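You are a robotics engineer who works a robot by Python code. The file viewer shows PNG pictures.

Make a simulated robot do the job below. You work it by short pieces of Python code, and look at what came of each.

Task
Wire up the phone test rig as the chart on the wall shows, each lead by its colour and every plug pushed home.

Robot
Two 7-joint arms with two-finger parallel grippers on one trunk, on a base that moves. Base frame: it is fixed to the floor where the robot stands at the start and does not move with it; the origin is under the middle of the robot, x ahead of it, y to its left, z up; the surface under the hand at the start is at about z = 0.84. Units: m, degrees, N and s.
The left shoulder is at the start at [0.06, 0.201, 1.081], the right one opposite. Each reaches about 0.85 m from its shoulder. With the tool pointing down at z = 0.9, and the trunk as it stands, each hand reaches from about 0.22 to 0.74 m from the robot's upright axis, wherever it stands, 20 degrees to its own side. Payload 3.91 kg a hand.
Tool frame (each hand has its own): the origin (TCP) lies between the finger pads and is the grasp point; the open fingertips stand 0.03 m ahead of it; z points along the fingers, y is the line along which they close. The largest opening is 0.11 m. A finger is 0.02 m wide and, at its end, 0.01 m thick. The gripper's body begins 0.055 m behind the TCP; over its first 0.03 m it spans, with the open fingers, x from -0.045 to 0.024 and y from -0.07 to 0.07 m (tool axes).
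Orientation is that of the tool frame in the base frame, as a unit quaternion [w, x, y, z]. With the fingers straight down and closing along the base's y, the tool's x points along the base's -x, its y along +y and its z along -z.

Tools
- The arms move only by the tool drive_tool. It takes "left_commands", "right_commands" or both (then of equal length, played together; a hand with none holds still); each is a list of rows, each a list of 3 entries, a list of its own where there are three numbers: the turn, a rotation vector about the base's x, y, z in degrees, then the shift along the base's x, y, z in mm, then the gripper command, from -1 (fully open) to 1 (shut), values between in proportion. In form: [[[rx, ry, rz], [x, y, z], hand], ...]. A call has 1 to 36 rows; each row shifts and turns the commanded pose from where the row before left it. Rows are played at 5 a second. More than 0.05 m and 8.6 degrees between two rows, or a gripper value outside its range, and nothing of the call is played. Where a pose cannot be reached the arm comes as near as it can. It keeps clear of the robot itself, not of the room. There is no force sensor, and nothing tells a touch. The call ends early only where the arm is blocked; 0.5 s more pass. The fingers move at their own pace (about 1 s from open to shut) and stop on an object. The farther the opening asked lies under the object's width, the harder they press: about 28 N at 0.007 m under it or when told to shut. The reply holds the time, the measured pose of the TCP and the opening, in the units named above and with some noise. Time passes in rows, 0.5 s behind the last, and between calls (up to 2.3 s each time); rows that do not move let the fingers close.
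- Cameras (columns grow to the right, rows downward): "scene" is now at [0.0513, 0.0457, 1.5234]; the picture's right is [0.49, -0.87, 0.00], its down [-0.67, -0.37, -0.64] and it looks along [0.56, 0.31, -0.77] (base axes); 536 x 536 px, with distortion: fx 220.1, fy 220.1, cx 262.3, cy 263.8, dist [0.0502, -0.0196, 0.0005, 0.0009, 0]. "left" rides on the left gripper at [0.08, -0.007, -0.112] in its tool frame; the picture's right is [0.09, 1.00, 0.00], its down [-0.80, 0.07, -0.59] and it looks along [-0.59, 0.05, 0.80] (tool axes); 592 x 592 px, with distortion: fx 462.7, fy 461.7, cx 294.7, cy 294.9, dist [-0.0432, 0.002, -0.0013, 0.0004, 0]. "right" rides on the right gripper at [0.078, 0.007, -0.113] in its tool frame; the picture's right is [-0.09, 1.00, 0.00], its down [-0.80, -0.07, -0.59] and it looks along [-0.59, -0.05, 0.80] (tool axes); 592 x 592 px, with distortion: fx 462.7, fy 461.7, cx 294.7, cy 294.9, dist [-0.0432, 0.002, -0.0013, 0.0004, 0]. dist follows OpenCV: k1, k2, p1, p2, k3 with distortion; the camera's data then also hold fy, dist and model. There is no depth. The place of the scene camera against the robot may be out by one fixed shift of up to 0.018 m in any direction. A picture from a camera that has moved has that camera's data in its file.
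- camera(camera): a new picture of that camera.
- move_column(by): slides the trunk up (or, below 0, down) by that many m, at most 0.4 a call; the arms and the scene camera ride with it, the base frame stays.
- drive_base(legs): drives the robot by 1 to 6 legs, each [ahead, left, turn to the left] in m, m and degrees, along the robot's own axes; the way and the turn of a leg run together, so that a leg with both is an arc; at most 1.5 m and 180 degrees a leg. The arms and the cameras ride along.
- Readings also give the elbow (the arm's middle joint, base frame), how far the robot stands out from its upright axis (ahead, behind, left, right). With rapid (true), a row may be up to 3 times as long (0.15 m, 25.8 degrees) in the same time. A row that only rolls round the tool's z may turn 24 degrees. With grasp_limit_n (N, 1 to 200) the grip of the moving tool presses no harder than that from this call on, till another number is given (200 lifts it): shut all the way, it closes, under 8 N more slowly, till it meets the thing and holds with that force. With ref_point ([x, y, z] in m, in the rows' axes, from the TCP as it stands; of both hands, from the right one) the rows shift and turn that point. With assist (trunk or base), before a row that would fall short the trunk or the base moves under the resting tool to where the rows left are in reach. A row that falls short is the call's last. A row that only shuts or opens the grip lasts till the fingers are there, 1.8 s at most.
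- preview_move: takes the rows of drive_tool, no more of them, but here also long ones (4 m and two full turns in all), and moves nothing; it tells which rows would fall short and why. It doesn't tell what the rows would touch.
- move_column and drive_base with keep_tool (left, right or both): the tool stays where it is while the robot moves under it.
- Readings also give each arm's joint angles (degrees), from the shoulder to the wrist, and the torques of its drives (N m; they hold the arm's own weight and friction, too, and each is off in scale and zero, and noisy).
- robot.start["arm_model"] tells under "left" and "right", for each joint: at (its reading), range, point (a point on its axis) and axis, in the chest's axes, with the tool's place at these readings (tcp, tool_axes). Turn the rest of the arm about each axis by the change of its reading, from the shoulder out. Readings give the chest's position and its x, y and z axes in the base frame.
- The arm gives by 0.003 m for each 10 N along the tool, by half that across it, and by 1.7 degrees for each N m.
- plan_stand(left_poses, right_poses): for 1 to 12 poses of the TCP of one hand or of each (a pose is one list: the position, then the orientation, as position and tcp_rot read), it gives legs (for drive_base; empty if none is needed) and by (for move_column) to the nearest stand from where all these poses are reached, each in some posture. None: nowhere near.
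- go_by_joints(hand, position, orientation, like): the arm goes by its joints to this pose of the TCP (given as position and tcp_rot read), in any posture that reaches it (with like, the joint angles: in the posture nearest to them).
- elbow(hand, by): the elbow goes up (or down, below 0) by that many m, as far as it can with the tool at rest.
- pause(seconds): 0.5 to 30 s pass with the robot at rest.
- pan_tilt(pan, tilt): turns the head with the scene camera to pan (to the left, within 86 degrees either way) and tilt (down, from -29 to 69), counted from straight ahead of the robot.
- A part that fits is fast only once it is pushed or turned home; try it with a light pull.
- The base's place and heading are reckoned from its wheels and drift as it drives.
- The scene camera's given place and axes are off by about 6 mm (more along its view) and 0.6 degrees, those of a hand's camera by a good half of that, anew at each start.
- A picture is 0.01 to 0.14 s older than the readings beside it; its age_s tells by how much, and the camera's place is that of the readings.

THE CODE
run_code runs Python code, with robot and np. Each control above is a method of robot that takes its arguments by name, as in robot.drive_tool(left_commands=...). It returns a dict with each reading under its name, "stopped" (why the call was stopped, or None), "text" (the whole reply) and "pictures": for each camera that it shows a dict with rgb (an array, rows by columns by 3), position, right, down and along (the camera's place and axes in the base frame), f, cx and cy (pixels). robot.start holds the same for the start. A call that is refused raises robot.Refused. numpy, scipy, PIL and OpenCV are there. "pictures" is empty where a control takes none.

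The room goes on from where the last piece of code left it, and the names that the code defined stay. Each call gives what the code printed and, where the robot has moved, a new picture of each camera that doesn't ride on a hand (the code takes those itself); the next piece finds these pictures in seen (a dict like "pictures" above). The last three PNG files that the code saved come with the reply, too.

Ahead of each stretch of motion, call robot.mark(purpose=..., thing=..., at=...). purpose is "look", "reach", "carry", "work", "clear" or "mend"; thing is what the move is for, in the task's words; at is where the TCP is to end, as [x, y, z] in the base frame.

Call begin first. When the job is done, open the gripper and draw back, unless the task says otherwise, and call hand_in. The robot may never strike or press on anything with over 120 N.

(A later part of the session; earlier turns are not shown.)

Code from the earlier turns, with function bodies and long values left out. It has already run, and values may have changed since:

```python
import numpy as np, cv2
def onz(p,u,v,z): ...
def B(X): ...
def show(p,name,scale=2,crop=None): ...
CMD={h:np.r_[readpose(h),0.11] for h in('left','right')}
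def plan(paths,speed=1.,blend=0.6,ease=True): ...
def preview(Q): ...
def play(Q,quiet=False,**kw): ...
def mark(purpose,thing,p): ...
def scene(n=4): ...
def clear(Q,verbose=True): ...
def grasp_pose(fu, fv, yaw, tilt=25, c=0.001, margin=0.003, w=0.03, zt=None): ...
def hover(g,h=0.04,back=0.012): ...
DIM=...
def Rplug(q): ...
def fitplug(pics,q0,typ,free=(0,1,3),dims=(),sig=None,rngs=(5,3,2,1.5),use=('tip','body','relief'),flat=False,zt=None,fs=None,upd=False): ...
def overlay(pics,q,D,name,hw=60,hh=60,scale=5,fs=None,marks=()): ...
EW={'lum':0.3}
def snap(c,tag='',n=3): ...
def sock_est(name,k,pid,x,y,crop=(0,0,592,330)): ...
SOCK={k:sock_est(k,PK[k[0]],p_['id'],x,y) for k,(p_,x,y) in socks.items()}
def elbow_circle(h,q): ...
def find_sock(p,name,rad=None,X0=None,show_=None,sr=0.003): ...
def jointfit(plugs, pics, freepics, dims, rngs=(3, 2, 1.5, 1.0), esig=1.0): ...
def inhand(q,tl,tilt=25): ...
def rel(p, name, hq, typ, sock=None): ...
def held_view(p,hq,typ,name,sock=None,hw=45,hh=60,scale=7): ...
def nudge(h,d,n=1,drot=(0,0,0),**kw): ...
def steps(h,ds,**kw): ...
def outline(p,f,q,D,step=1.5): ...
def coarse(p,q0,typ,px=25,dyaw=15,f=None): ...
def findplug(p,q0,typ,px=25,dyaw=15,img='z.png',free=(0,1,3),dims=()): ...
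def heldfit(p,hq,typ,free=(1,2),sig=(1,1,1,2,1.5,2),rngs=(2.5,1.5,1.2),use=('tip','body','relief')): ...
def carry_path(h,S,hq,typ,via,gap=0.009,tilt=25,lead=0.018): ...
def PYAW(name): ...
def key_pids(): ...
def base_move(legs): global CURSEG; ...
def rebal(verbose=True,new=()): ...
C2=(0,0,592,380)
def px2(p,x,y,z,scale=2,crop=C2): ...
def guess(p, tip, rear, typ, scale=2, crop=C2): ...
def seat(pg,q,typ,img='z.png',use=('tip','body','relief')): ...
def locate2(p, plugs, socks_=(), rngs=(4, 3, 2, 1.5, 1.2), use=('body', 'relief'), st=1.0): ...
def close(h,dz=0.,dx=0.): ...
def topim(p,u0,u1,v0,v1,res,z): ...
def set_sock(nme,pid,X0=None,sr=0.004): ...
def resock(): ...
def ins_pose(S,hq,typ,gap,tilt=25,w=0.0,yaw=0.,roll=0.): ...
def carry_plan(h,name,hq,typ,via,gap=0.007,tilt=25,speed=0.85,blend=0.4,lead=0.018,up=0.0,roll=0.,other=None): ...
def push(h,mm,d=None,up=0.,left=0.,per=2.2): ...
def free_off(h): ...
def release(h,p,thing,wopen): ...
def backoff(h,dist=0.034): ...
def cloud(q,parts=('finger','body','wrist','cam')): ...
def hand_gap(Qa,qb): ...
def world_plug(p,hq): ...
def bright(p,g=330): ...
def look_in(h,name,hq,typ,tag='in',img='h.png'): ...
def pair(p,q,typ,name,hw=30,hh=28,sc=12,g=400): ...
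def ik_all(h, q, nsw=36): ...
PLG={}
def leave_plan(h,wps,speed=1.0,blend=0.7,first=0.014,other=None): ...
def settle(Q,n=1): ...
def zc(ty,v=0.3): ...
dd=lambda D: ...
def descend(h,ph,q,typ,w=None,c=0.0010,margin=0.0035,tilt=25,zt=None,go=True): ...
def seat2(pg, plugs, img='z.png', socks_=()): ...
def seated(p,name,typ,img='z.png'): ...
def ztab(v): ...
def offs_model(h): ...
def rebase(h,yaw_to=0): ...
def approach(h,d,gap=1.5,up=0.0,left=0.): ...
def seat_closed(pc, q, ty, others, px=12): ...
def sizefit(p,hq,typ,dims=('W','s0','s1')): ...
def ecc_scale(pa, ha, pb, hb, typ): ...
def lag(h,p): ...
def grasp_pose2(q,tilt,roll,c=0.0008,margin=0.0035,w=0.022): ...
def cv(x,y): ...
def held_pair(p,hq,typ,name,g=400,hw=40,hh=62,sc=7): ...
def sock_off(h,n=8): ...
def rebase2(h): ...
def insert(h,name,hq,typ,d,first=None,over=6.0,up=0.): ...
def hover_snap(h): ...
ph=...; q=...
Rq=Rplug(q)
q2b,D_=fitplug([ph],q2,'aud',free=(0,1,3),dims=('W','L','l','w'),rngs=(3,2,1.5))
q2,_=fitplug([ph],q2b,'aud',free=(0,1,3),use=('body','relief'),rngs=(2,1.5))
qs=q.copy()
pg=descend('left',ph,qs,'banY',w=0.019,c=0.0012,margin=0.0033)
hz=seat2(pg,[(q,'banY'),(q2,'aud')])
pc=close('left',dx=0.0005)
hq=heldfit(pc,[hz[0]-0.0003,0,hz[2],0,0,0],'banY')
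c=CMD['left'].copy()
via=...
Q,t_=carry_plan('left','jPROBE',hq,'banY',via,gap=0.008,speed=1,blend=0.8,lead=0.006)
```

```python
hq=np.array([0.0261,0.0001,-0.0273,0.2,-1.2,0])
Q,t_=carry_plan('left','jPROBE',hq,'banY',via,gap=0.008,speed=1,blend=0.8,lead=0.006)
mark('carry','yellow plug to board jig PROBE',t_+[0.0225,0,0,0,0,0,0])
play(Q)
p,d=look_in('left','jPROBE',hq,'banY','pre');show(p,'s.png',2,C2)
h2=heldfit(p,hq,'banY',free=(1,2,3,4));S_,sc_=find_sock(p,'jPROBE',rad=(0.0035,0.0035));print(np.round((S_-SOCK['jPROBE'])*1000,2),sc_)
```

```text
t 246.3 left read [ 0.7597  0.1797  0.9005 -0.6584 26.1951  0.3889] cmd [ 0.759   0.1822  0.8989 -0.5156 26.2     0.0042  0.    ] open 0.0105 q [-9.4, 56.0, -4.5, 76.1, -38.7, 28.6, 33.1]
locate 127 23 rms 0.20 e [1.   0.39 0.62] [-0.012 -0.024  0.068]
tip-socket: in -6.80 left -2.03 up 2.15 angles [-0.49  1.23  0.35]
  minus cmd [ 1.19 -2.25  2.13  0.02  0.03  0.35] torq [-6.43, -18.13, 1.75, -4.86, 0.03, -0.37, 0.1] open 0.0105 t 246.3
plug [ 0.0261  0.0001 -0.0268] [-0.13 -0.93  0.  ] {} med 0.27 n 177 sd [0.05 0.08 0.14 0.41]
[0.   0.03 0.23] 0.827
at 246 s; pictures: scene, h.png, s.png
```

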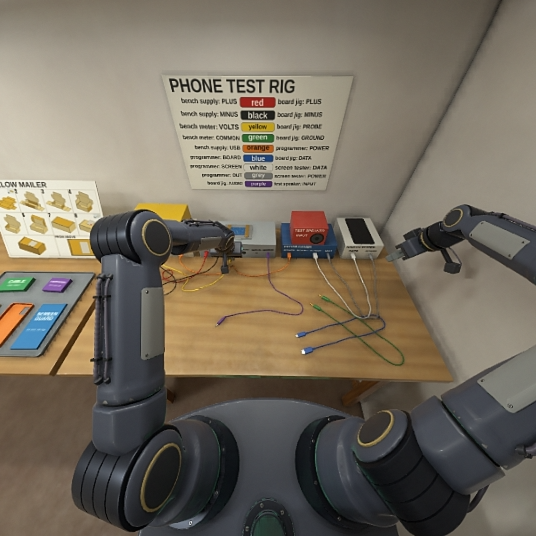

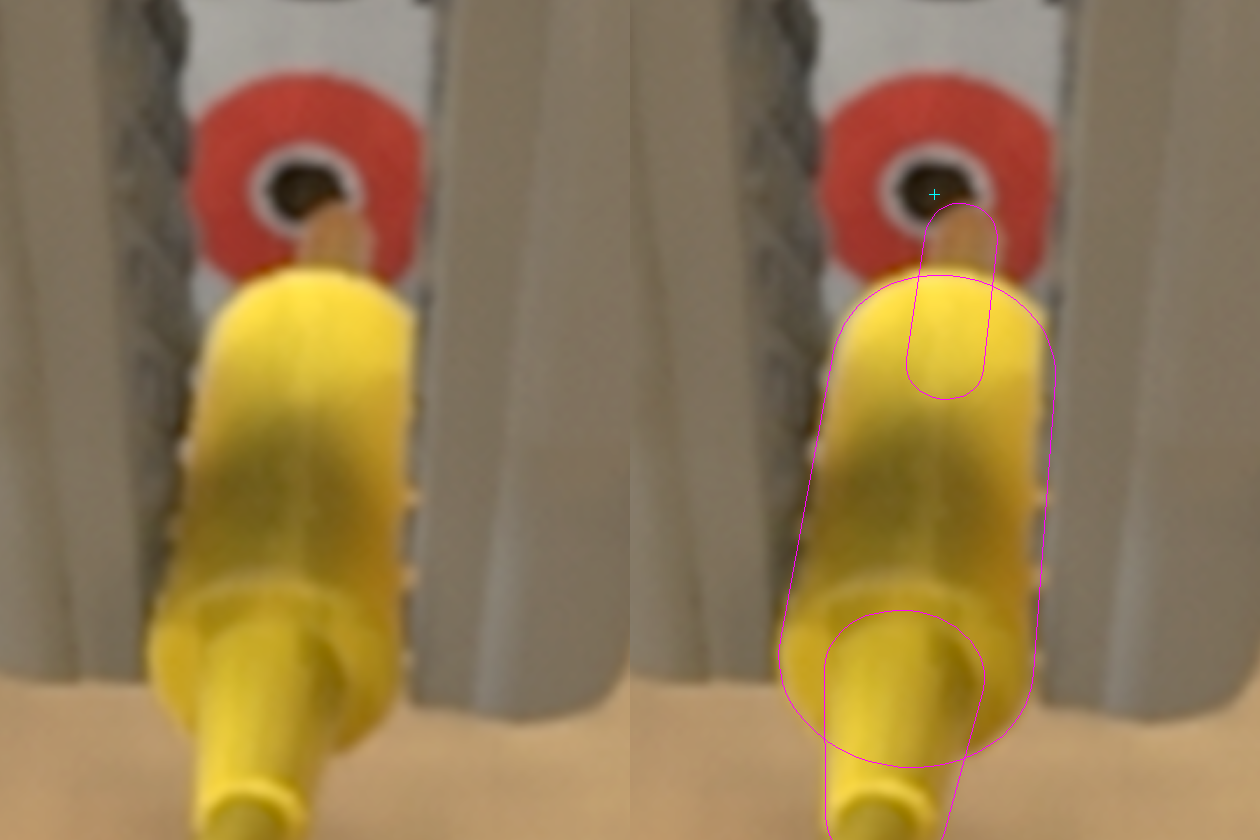

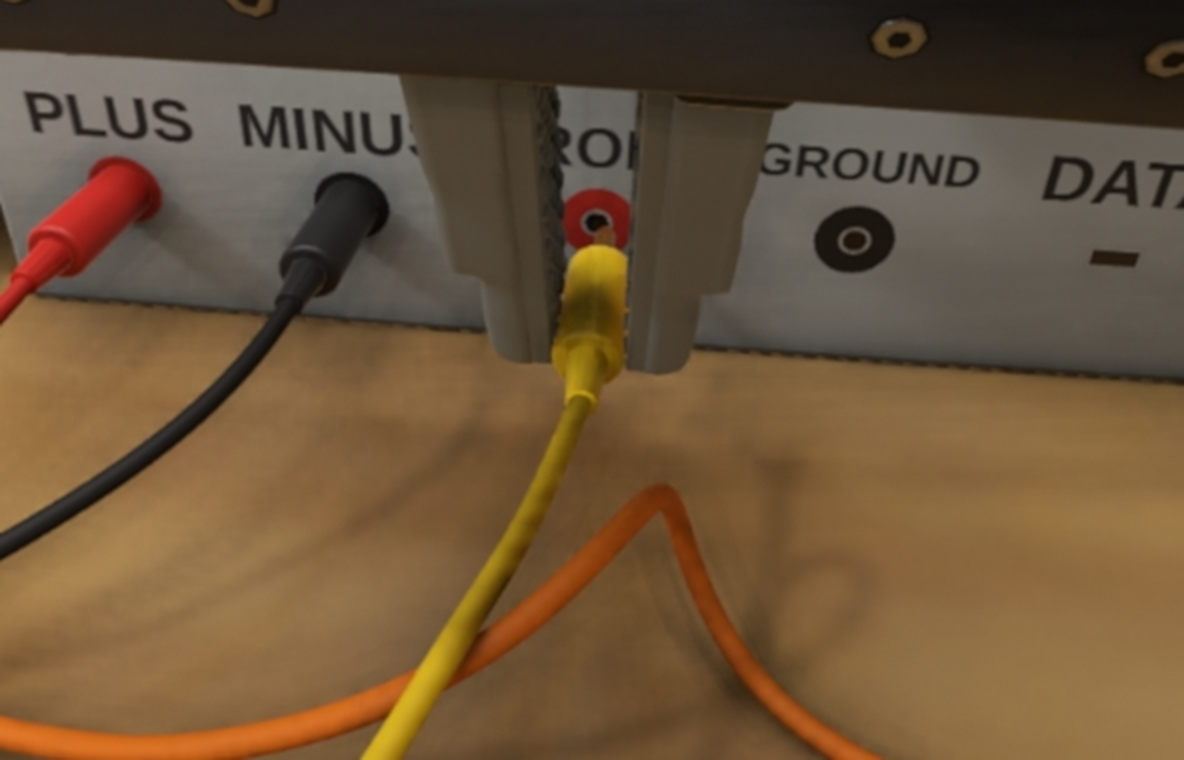

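```python
hq[2]=-0.0271;d=rel(p,'jPROBE',hq,'banY')
approach('left',d*[1,0.6,0.7],gap=2.6)
p,d=look_in('left','jPROBE',hq,'banY','near')
```

```text
tip-socket: in -6.80 left -2.03 up 2.35 angles [-0.49  1.23  0.35]
locate 128 19 rms 0.18 e [0.53 0.76 1.87] [ 0.092 -0.025  0.013]
tip-socket: in -3.70 left 0.56 up 0.39 angles [-0.59  1.19  0.34]
  minus cmd [ 0.11 -0.8   1.84 -0.08 -0.01  0.33] torq [-6.88, -18.03, 1.62, -4.93, 0.04, -0.35, 0.14] open 0.0105 t 247.0
at 247 s; pictures: scene, h.png
```

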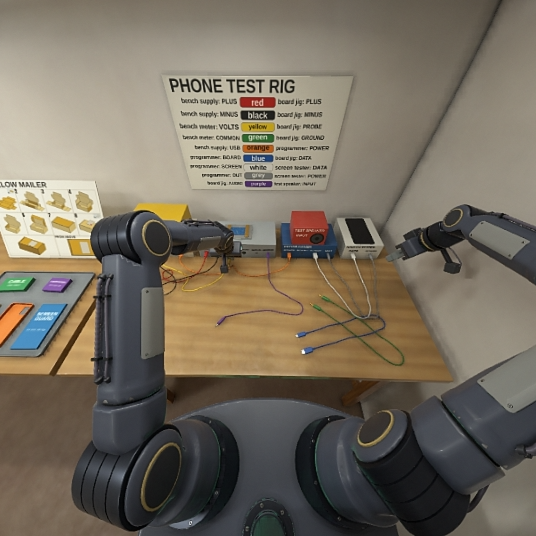

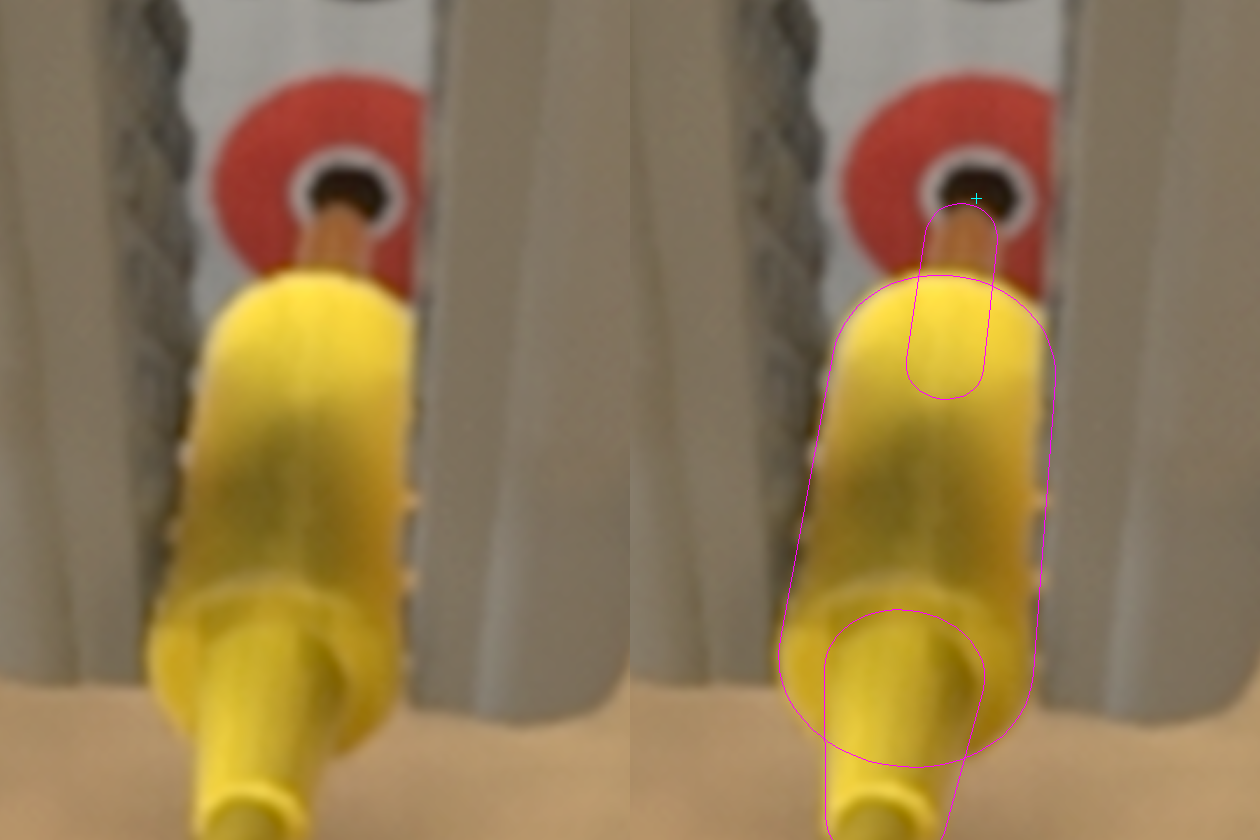

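```python
p,d=insert('left','jPROBE',hq,'banY',d,over=5.6)
```

```text
locate 129 21 rms 0.26 e [0.25 0.11 2.28] [-0.026 -0.031 -0.023]
tip-socket: in 6.48 left 0.04 up 0.59 angles [-0.53  1.4   0.34]
  minus cmd [-0.51 -0.8   2.28 -0.02  0.2   0.33] torq [-7.73, -17.54, 1.71, -4.49, -0.02, -0.71, 0.14] open 0.0105 t 248.6
lag 0.6136268711434134
locate 130 19 rms 0.19 e [0.4  0.74 1.58] [ 0.109 -0.031 -0.017]
tip-socket: in 14.14 left -0.08 up 0.40 angles [-0.48  0.34  0.48]
  minus cmd [-5.26 -1.03  2.84  0.03 -0.86  0.48] torq [-7.35, -20.12, 2.1, -9.52, -0.5, -2.83, 0.1] open 0.0105 t 249.8
lag 5.367344841563426
at 250 s; pictures: scene, z.png, h.png
```

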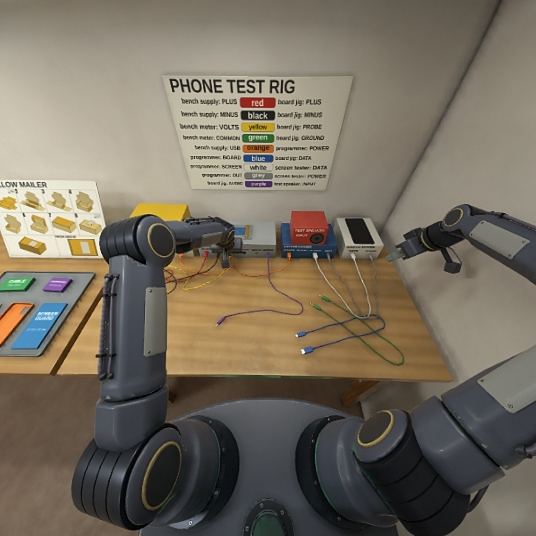

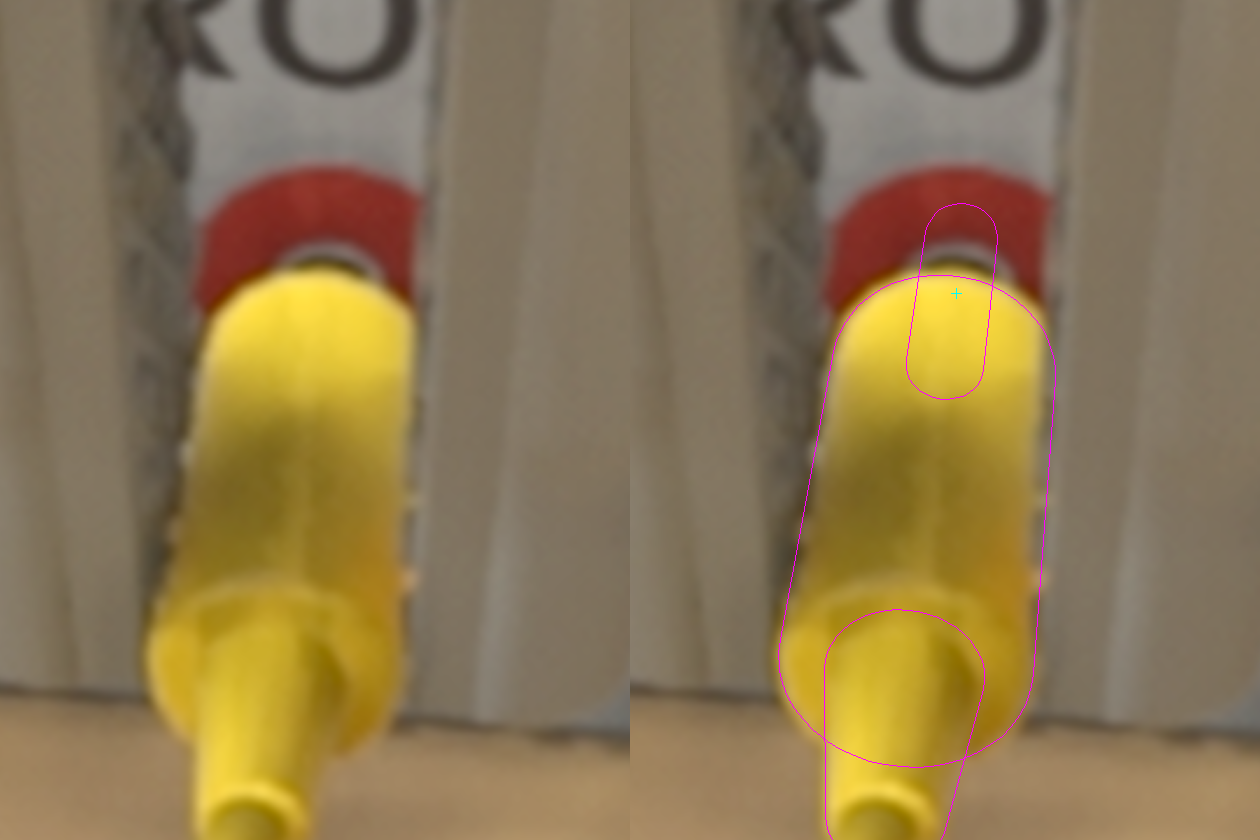

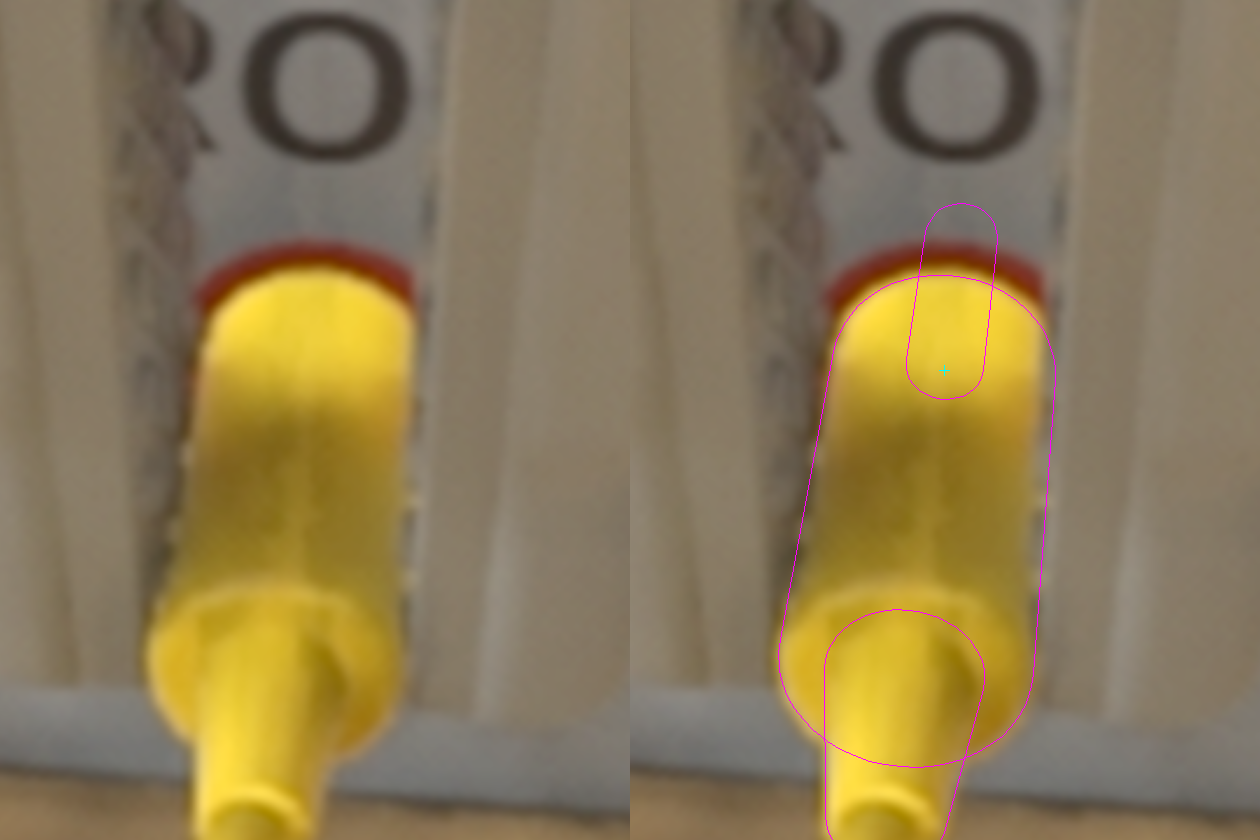

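```python
release('left',p,'yellow plug in board jig PROBE',0.024)
g=grasp_pose(0.573,-0.136,52,w=0.024);hv=hover(g,0.045)
Q=leave_plan('left',[np.array([0.725,0.15,0.975,8,25,0,0.024]),np.array([0.59,-0.10,0.96,42,25,0,0.024]),hv],speed=1.05,blend=0.9);clear(Q['left']);print(hand_gap(Q['left'][::2],CMD['right']),elbow_circle('left',g)[0]);r=preview(Q)
if 'every row' in r['text']:
    mark('reach','green lead, first plug',g);play(Q)
    ph=hover_snap('left');show(ph,'h.png',2,C2)
    EW.update(ch=0.7,rgb=0.45)
    q=findplug(ph,np.array([0.573,-0.136,zc('ban',-0.1),52,0,0]),'ban',px=30,dyaw=15)
```

```text
clearance [(('finger', 'jig'), np.float64(10.9)), (('finger', 'table'), np.float64(40.1)), (('body', 'jig'), np.float64(62.2)), (('wrist', 'jig'), np.float64(102.2))]
0.08428710812636474 0.5786926937706677
13 rows: every row is in reach
t 254.1 left read [ 0.5495 -0.1656  0.9172 52.0835 25.0371  0.2812] cmd [ 0.5504 -0.165   0.9178 52.     25.      0.      0.024 ] open 0.0239 q [-60.3, 79.7, -15.1, 53.2, -21.2, 73.1, 114.1]
locate: no features
tool [ 0.5509 -0.1662  0.9176 52.2794 24.9561  0.2752] minus cmd [ 0.49 -1.29 -0.21  0.28 -0.04  0.28] open 0.0239
coarse [ 0.5746 -0.131   0.8457 53.      0.      0.    ] 4.38
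plug [ 0.5744 -0.1309  0.8457] [53.28  0.    0.  ] {} med 0.16 n 165 sd [0.06 0.07 0.15]
at 254 s; pictures: scene, h.png, z.png
```

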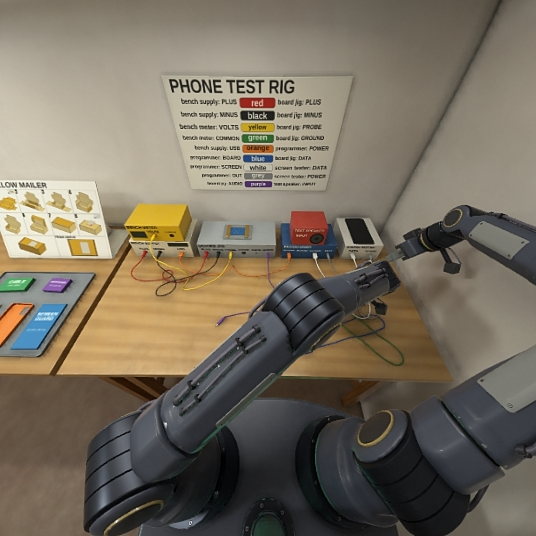

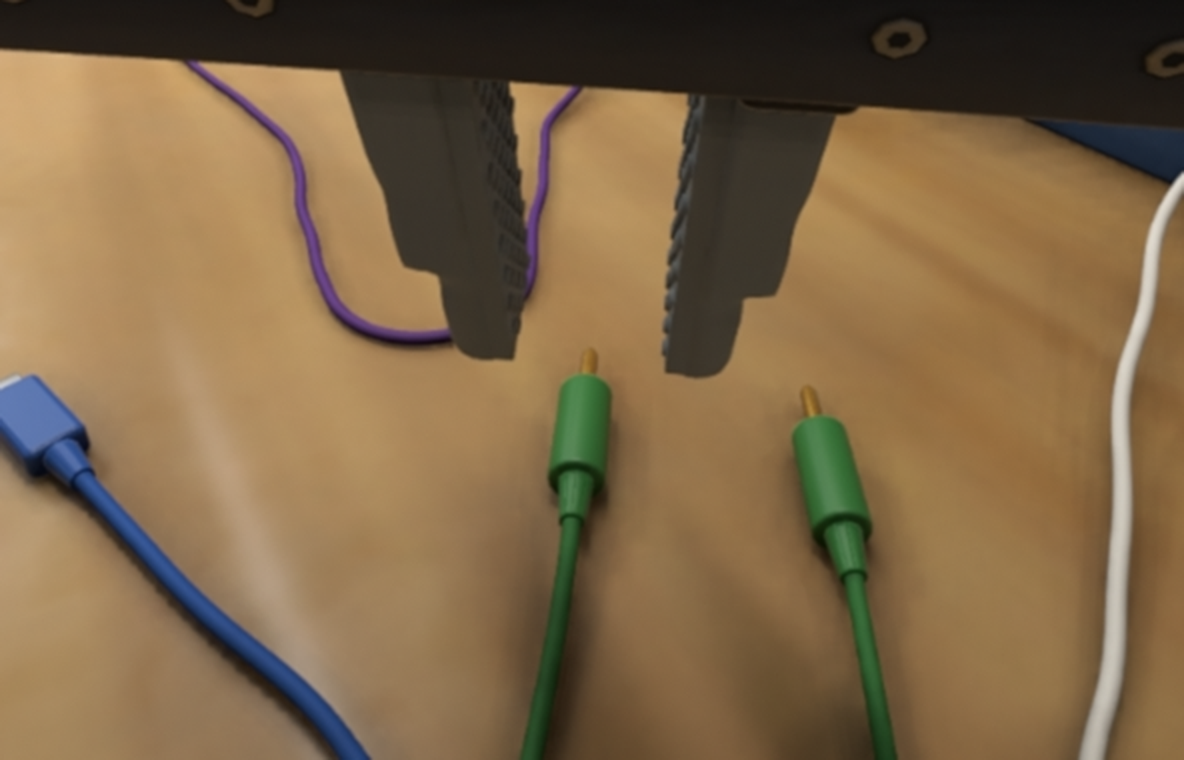

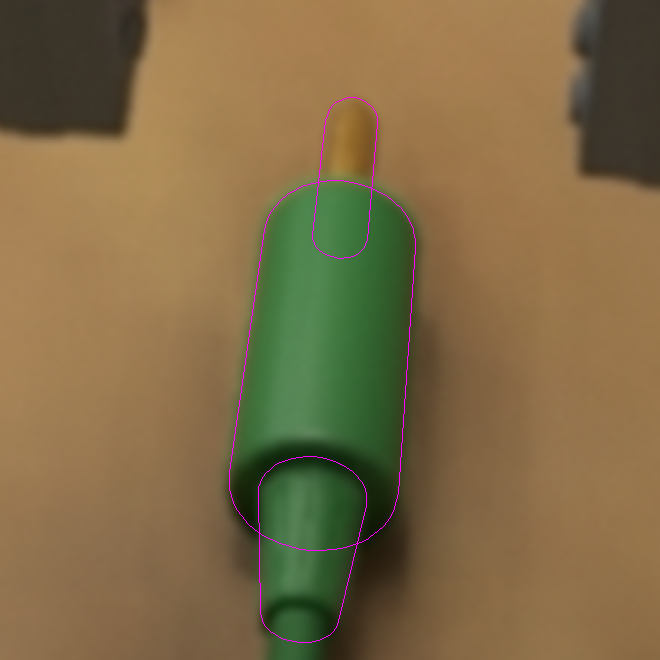

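```python
q2=findplug(ph,guess(ph,(807,386),(843,532),'ban'),'ban',px=8,dyaw=6,img=None)
PLG['g2']=q.copy();PLG['g1']=q2.copy()
pg=descend('left',ph,q,'ban',w=0.024,c=0.0012)
hz=seat2(pg,[(q,'ban'),(q2,'ban')]);show(pg,'h.png',2,C2)
```

```text
length 41.2
coarse [ 0.6101 -0.1684  0.8459 55.1547  0.      0.    ] 4.49
plug [ 0.6103 -0.168   0.8459] [55.17  0.    0.  ] {} med 0.18 n 185 sd [0.06 0.06 0.15]
clearance [(('finger', 'table'), np.float64(1.0)), (('cam', 'table'), np.float64(69.9)), (('body', 'table'), np.float64(72.1)), (('wrist', 'table'), np.float64(96.6))]
locate: no features
tool [ 0.5588 -0.1494  0.8708 53.0724 25.3285  0.0446] minus cmd [-0.57  1.81 -2.05 -0.21  0.33  0.04] open 0.0238
read-cmd [-1.09  1.66 -0.53 -0.31  0.36  0.13] q [-58.0, 82.7, -14.7, 55.6, -23.2, 67.6, 116.6] torq [-5.17, -19.75, -0.77, -4.8, -0.08, 0.02, 0.19]
shift [-0.43 -0.84  0.7 ]
tool [ 0.56   -0.1504  0.8715 53.0724 25.3285  0.0446] minus cmd [ 0.62  0.79 -1.35 -0.21  0.33  0.04] open 0.0238
inhand [ 0.0241  0.0001 -0.0259  0.2066 -0.3287 -0.0434] tip clearance -0.1 margin 2.3
at 255 s; pictures: scene, z.png, h.png
```

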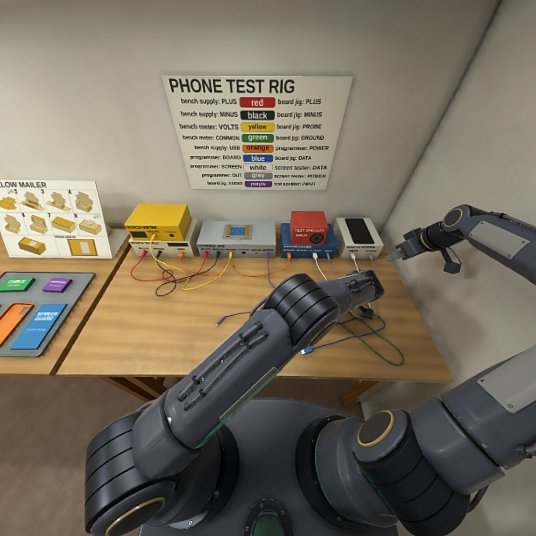

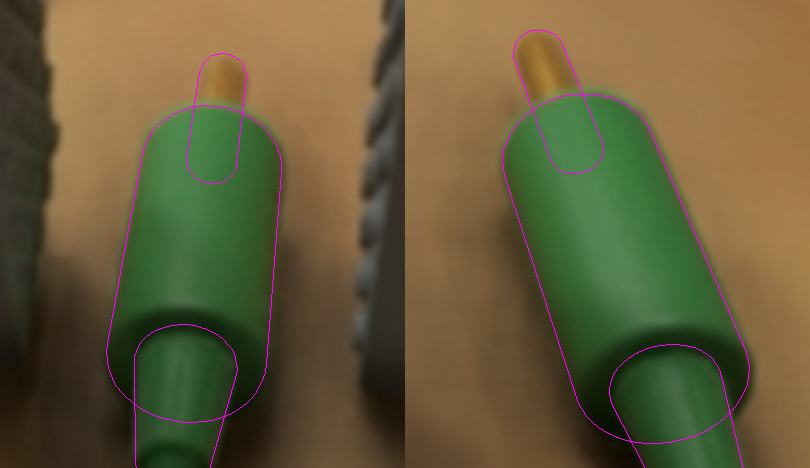

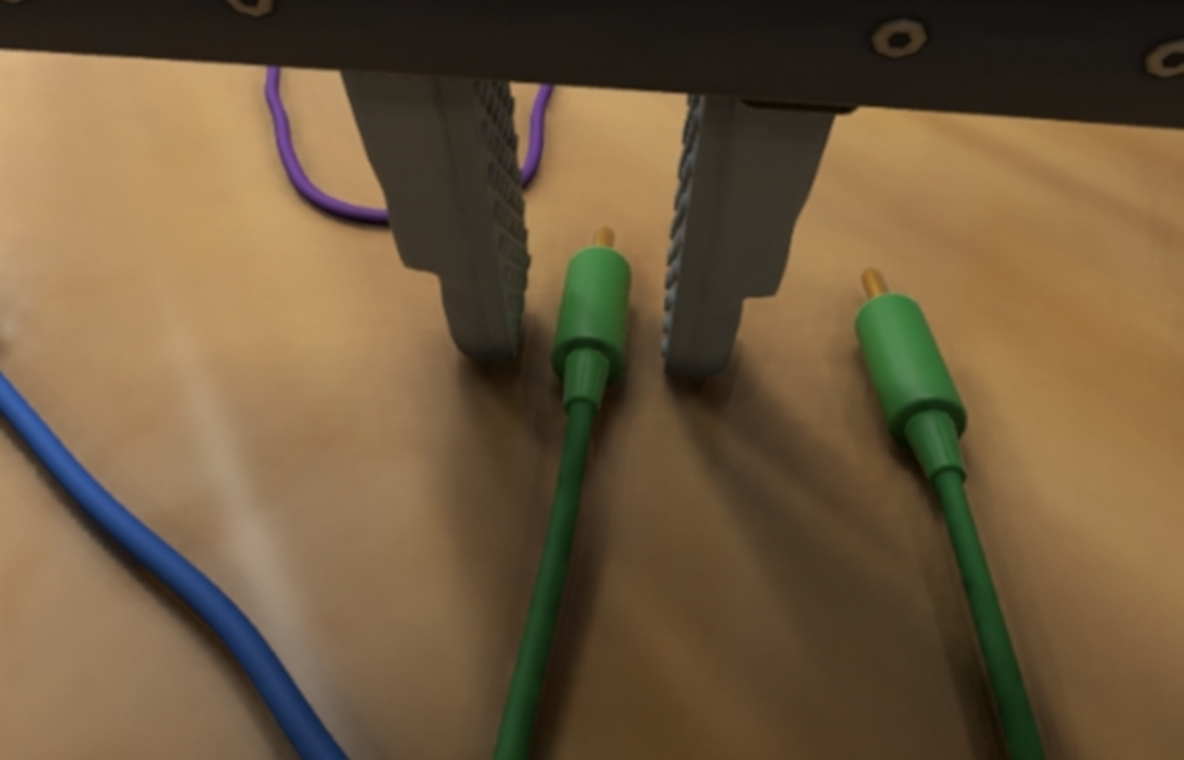

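```python
pc=close('left',dx=-0.0006,dz=0.0005);pc['tilt']=25
hq=heldfit(pc,[hz[0]+0.0006,0,hz[2],0,0,0],'ban');h2=heldfit(pc,hq,'ban',free=(1,2,3,4),sig=(3,1,3,2,3,2));held_pair(pc,hq,'ban','h.png',g=330)
rebase2('left');c=CMD['left'].copy()
m=np.array([0.745,0.235,1.10,52,30,0,0])
Q=plan({'left':[c+[0.012,0.016,0.03,0,0,0,0],np.array([0.70,0.03,0.985,52,26,0,0]),m]},speed=0.8,blend=0.9);clear(Q['left']);r=preview(Q)
if 'every row' in r['text'] and 0.009<pc['rd']['left_opening']<0.012:
    mark('work','green lead, drawn free of the blue lead',np.array([0.62,0.42,1.33]));play(Q)
    ps=scene(5);show(ps,'s.png',4,(200,220,450,400))
```

```text
open 0.0106
plug [ 0.0247  0.     -0.0258] [0. 0. 0.] {} med 0.29 n 168 sd [0.03 0.06]
plug [ 0.0247  0.0001 -0.0256] [0.34 2.43 0.  ] {} med 0.24 n 172 sd [0.05 0.07 0.16 0.45]
rebase2 [-1.4  1.3 -0.8]
clearance [(('finger', 'table'), np.float64(9.0)), (('cam', 'table'), np.float64(77.9)), (('body', 'table'), np.float64(80.1)), (('body', 'spk'), np.float64(81.4))]
16 rows: every row is in reach
t 259.7 left read [ 0.7464  0.2337  1.1007 51.4522 30.2068  0.0646] cmd [ 0.745  0.235  1.1   52.    30.     0.     0.   ] open 0.0106 q [-27.3, 47.1, -22.8, 59.9, -32.3, 67.0, 71.3]
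at 260 s; pictures: scene, h.png, s.png
```

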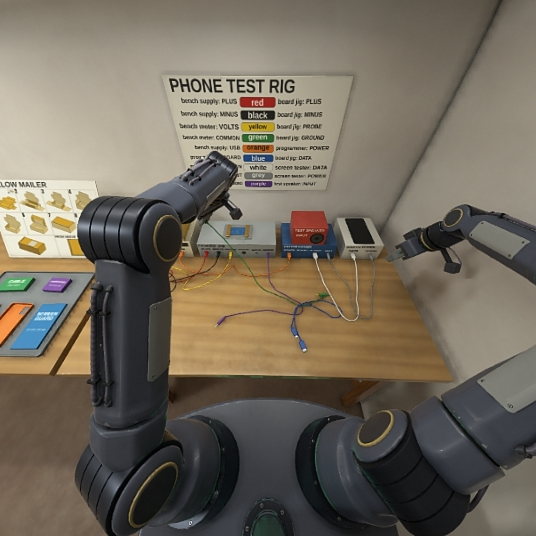

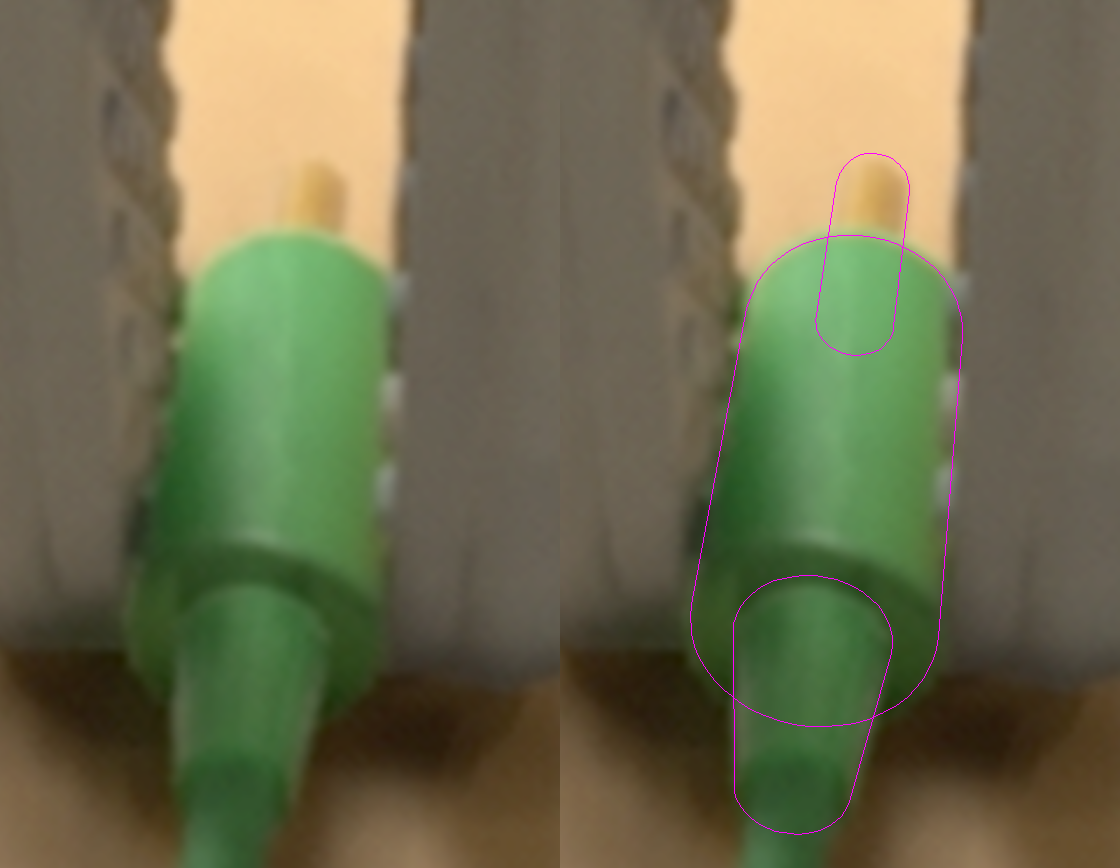

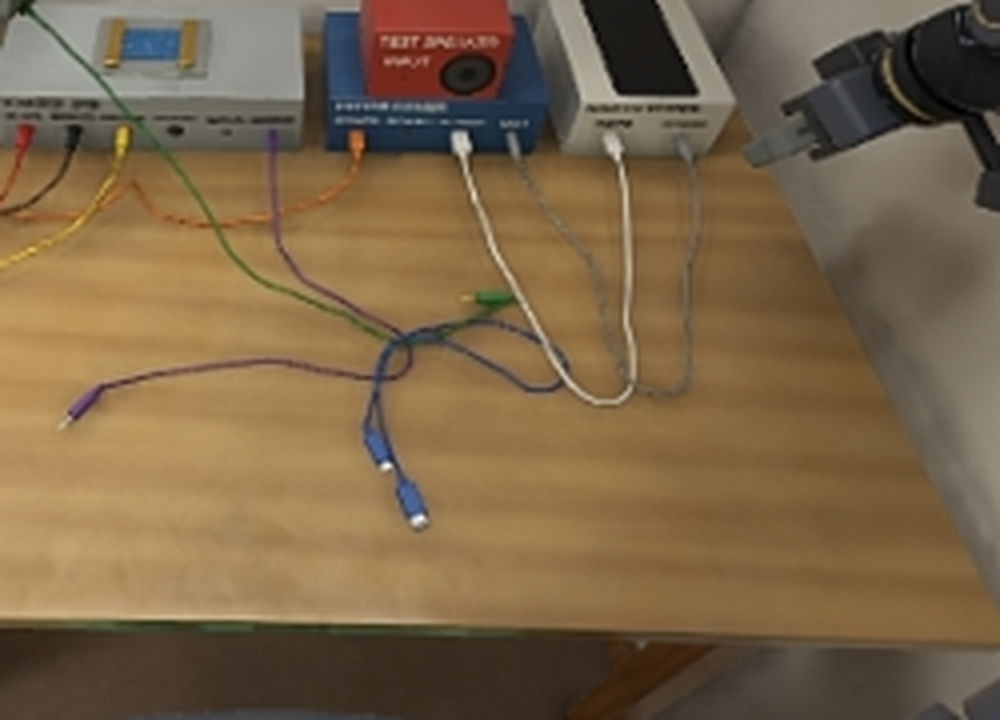

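```python
m=np.array([0.625,0.27,1.37,45,50,0,0])
Q=plan({'left':[np.array([0.68,0.245,1.25,50,41,0,0]),m]},speed=0.7,blend=0.9);r=preview(Q);print(elbow_circle('left',m)[0])
if 'every row' in r['text']:
    play(Q)
    ps=scene(5);show(ps,'s.png',4,(200,220,450,400))
```

```text
12 rows: every row is in reach
0.5563401420424242
t 263.9 left read [ 0.6263  0.2706  1.3709 44.9496 50.2314  0.0845] cmd [ 0.625  0.27   1.37  45.    50.     0.     0.   ] open 0.0106 q [-50.9, 20.6, -28.9, 62.5, -53.7, 83.2, 61.1]
at 264 s; pictures: scene, s.png
```

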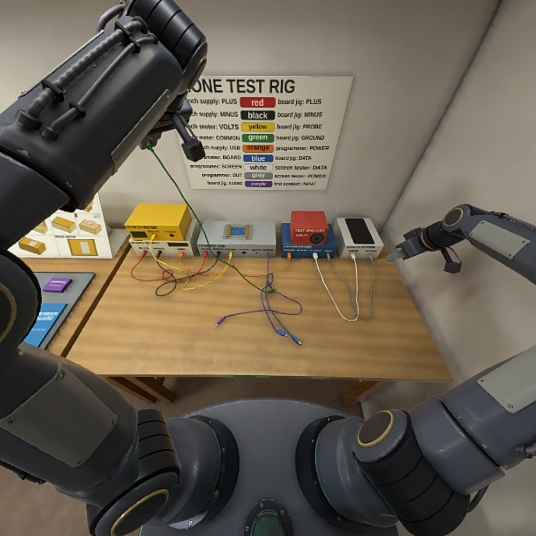

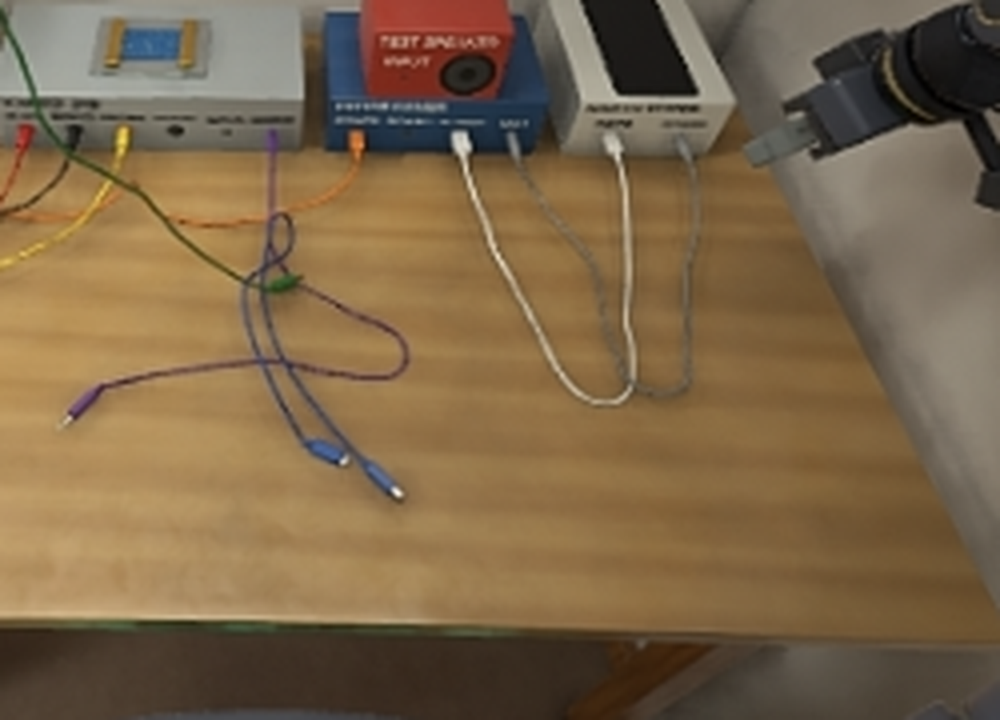

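```python
ps=scene(12);show(ps,'s.png',10,(235,250,325,350))
uv=np.array([200+268/4-0.5,220+287/4-0.5]);hr=np.array([0.617,0.262,1.345])
for z_ in(0.845,0.87,0.89,0.91,0.93,0.96):
    X=B(onz(ps,*uv,z_))-[0.008,-0.004,0];print(np.round(X,3),round(np.linalg.norm(X-hr),3))
p=snap('right','look');show(p,'z.png',1.5,C2)
for m in([0.60,0.20,1.47,40,58,0,0],[0.60,0.22,1.50,30,62,0,0]): print(elbow_circle('left',np.array(m))[0])
```

```text
[0.631 0.03  0.845] 0.551
[0.614 0.03  0.87 ] 0.528
[0.6   0.031 0.89 ] 0.511
[0.586 0.031 0.91 ] 0.493
[0.572 0.031 0.93 ] 0.477
[0.551 0.032 0.96 ] 0.453
0.6048209620720846
0.599170584060731
at 265 s; pictures: s.png, z.png
```

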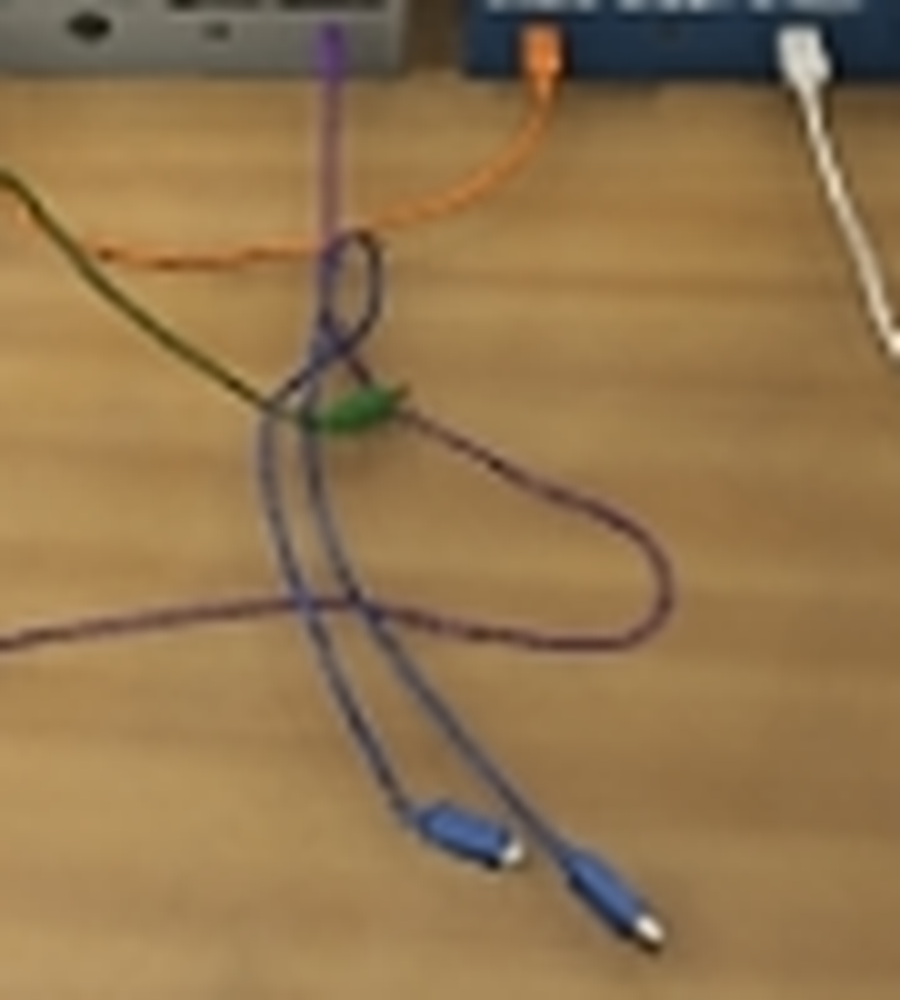

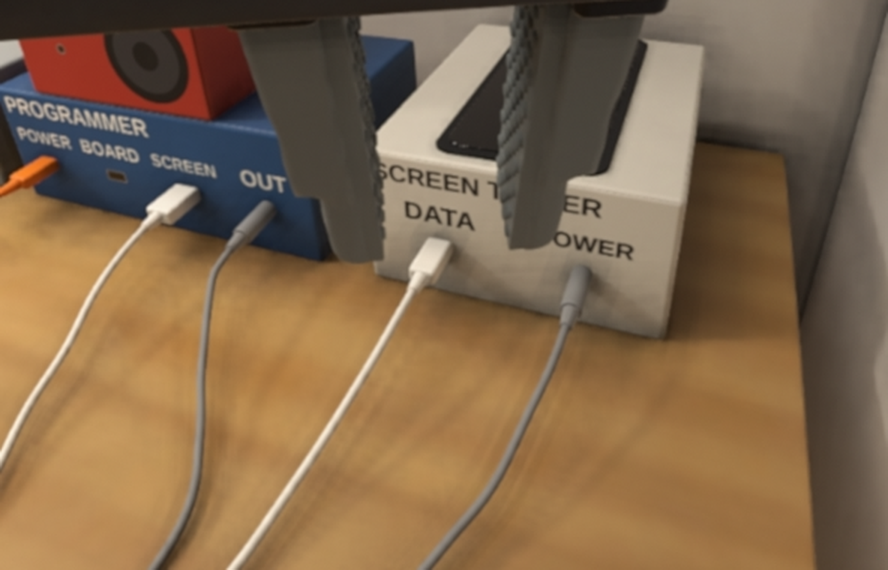

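```python
m=np.array([0.615,0.275,1.44,38,56,0,0])
Q=plan({'left':[m]},speed=0.45,blend=0.9);r=preview(Q);print(elbow_circle('left',m)[0])
if 'every row' in r['text']:
    play(Q)
    ps=scene(6);show(ps,'s.png',5,(170,230,370,380))
```

```text
5 rows: every row is in reach
0.5773360043659737
t 266.3 left read [ 0.6162  0.2741  1.439  37.6186 56.3602  0.2648] cmd [ 0.615  0.275  1.44  38.    56.     0.     0.   ] open 0.0106 q [-53.1, 18.0, -27.4, 55.6, -57.2, 82.7, 50.3]
at 267 s; pictures: scene, s.png
```

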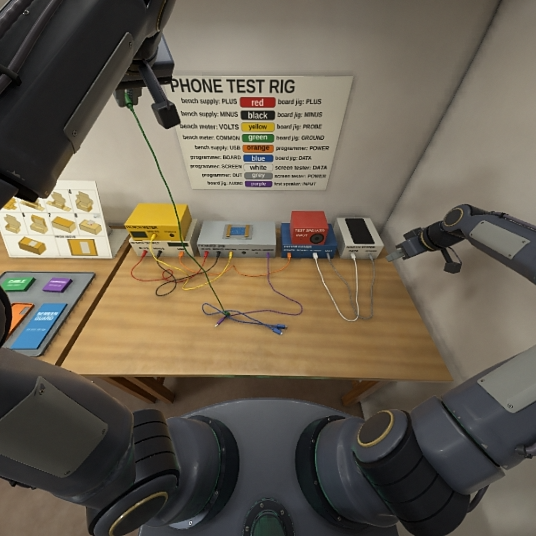

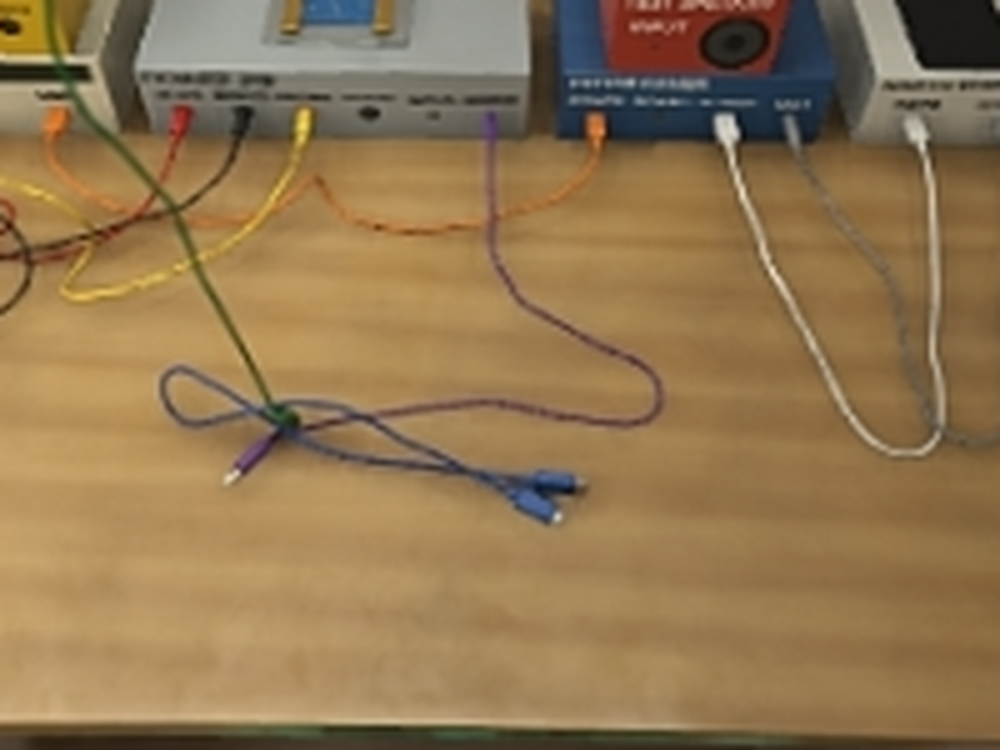

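```python
ps=scene(16);show(ps,'s.png',12,(195,285,295,345))
uv=np.array([170+283/5-0.5,230+418/5-0.5]);hr=np.array([0.62,0.275,1.41])
for z_ in(0.845,0.86,0.875,0.89,0.91):
    X=B(onz(ps,*uv,z_))-[0.008,-0.004,0];print(np.round(X,3),round(np.linalg.norm(X-hr),3))
```

```text
[0.539 0.17  0.845] 0.58
[0.531 0.167 0.86 ] 0.568
[0.523 0.164 0.875] 0.555
[0.514 0.161 0.89 ] 0.543
[0.503 0.158 0.91 ] 0.527
at 268 s; pictures: s.png
```

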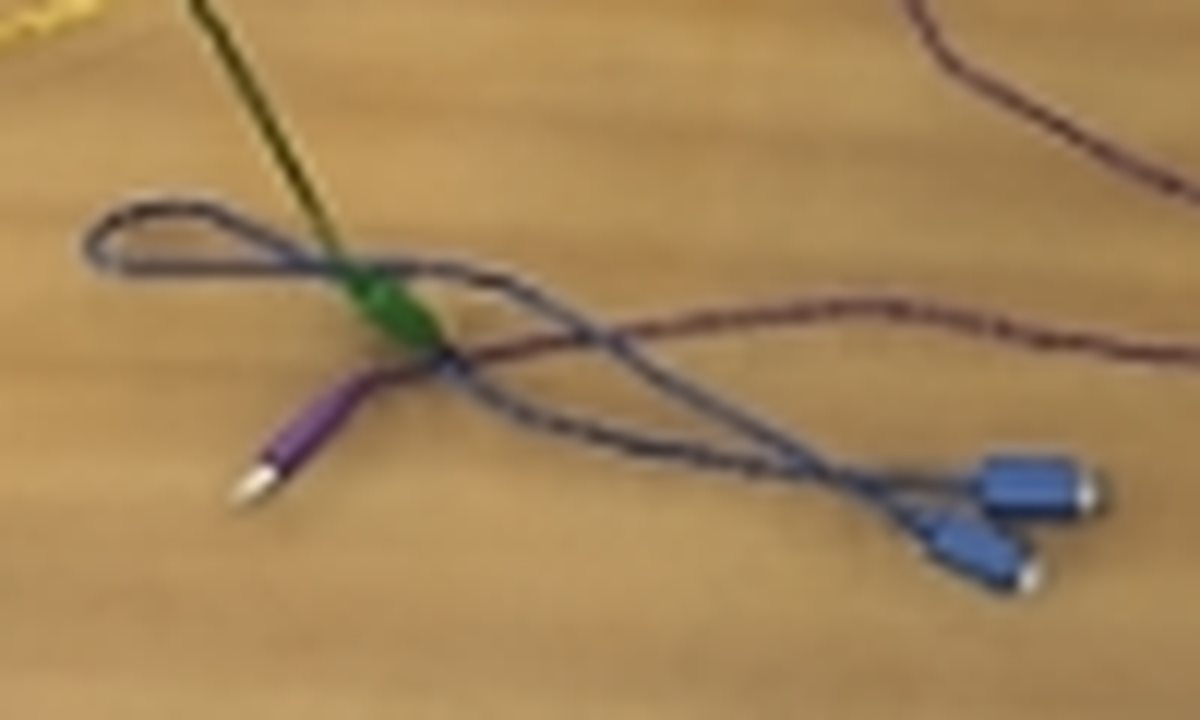

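```python
m=np.array([0.49,0.52,1.36,20,50,0,0])
Q=plan({'left':[np.array([0.555,0.33,1.478,34,58,0,0]),np.array([0.475,0.47,1.455,26,57,0,0]),m]},speed=0.6,blend=0.9);r=preview(Q)
if 'every row' in r['text']:
    mark('carry','green plug to bench meter COMMON',ins_pose(SOCK['mCOMMON'],hq,'ban',-0.0145));play(Q)
    ps=scene(6);show(ps,'s.png',4,(90,210,340,390))
```

```text
15 rows: every row is in reach
t 271.6 left read [ 0.4903  0.5198  1.358  19.6759 49.8717  0.0995] cmd [ 0.49  0.52  1.36 20.   50.    0.    0.  ] open 0.0106 q [-60.0, -27.0, -39.5, 79.3, -59.0, 75.5, 17.3]
at 272 s; pictures: scene, s.png
```

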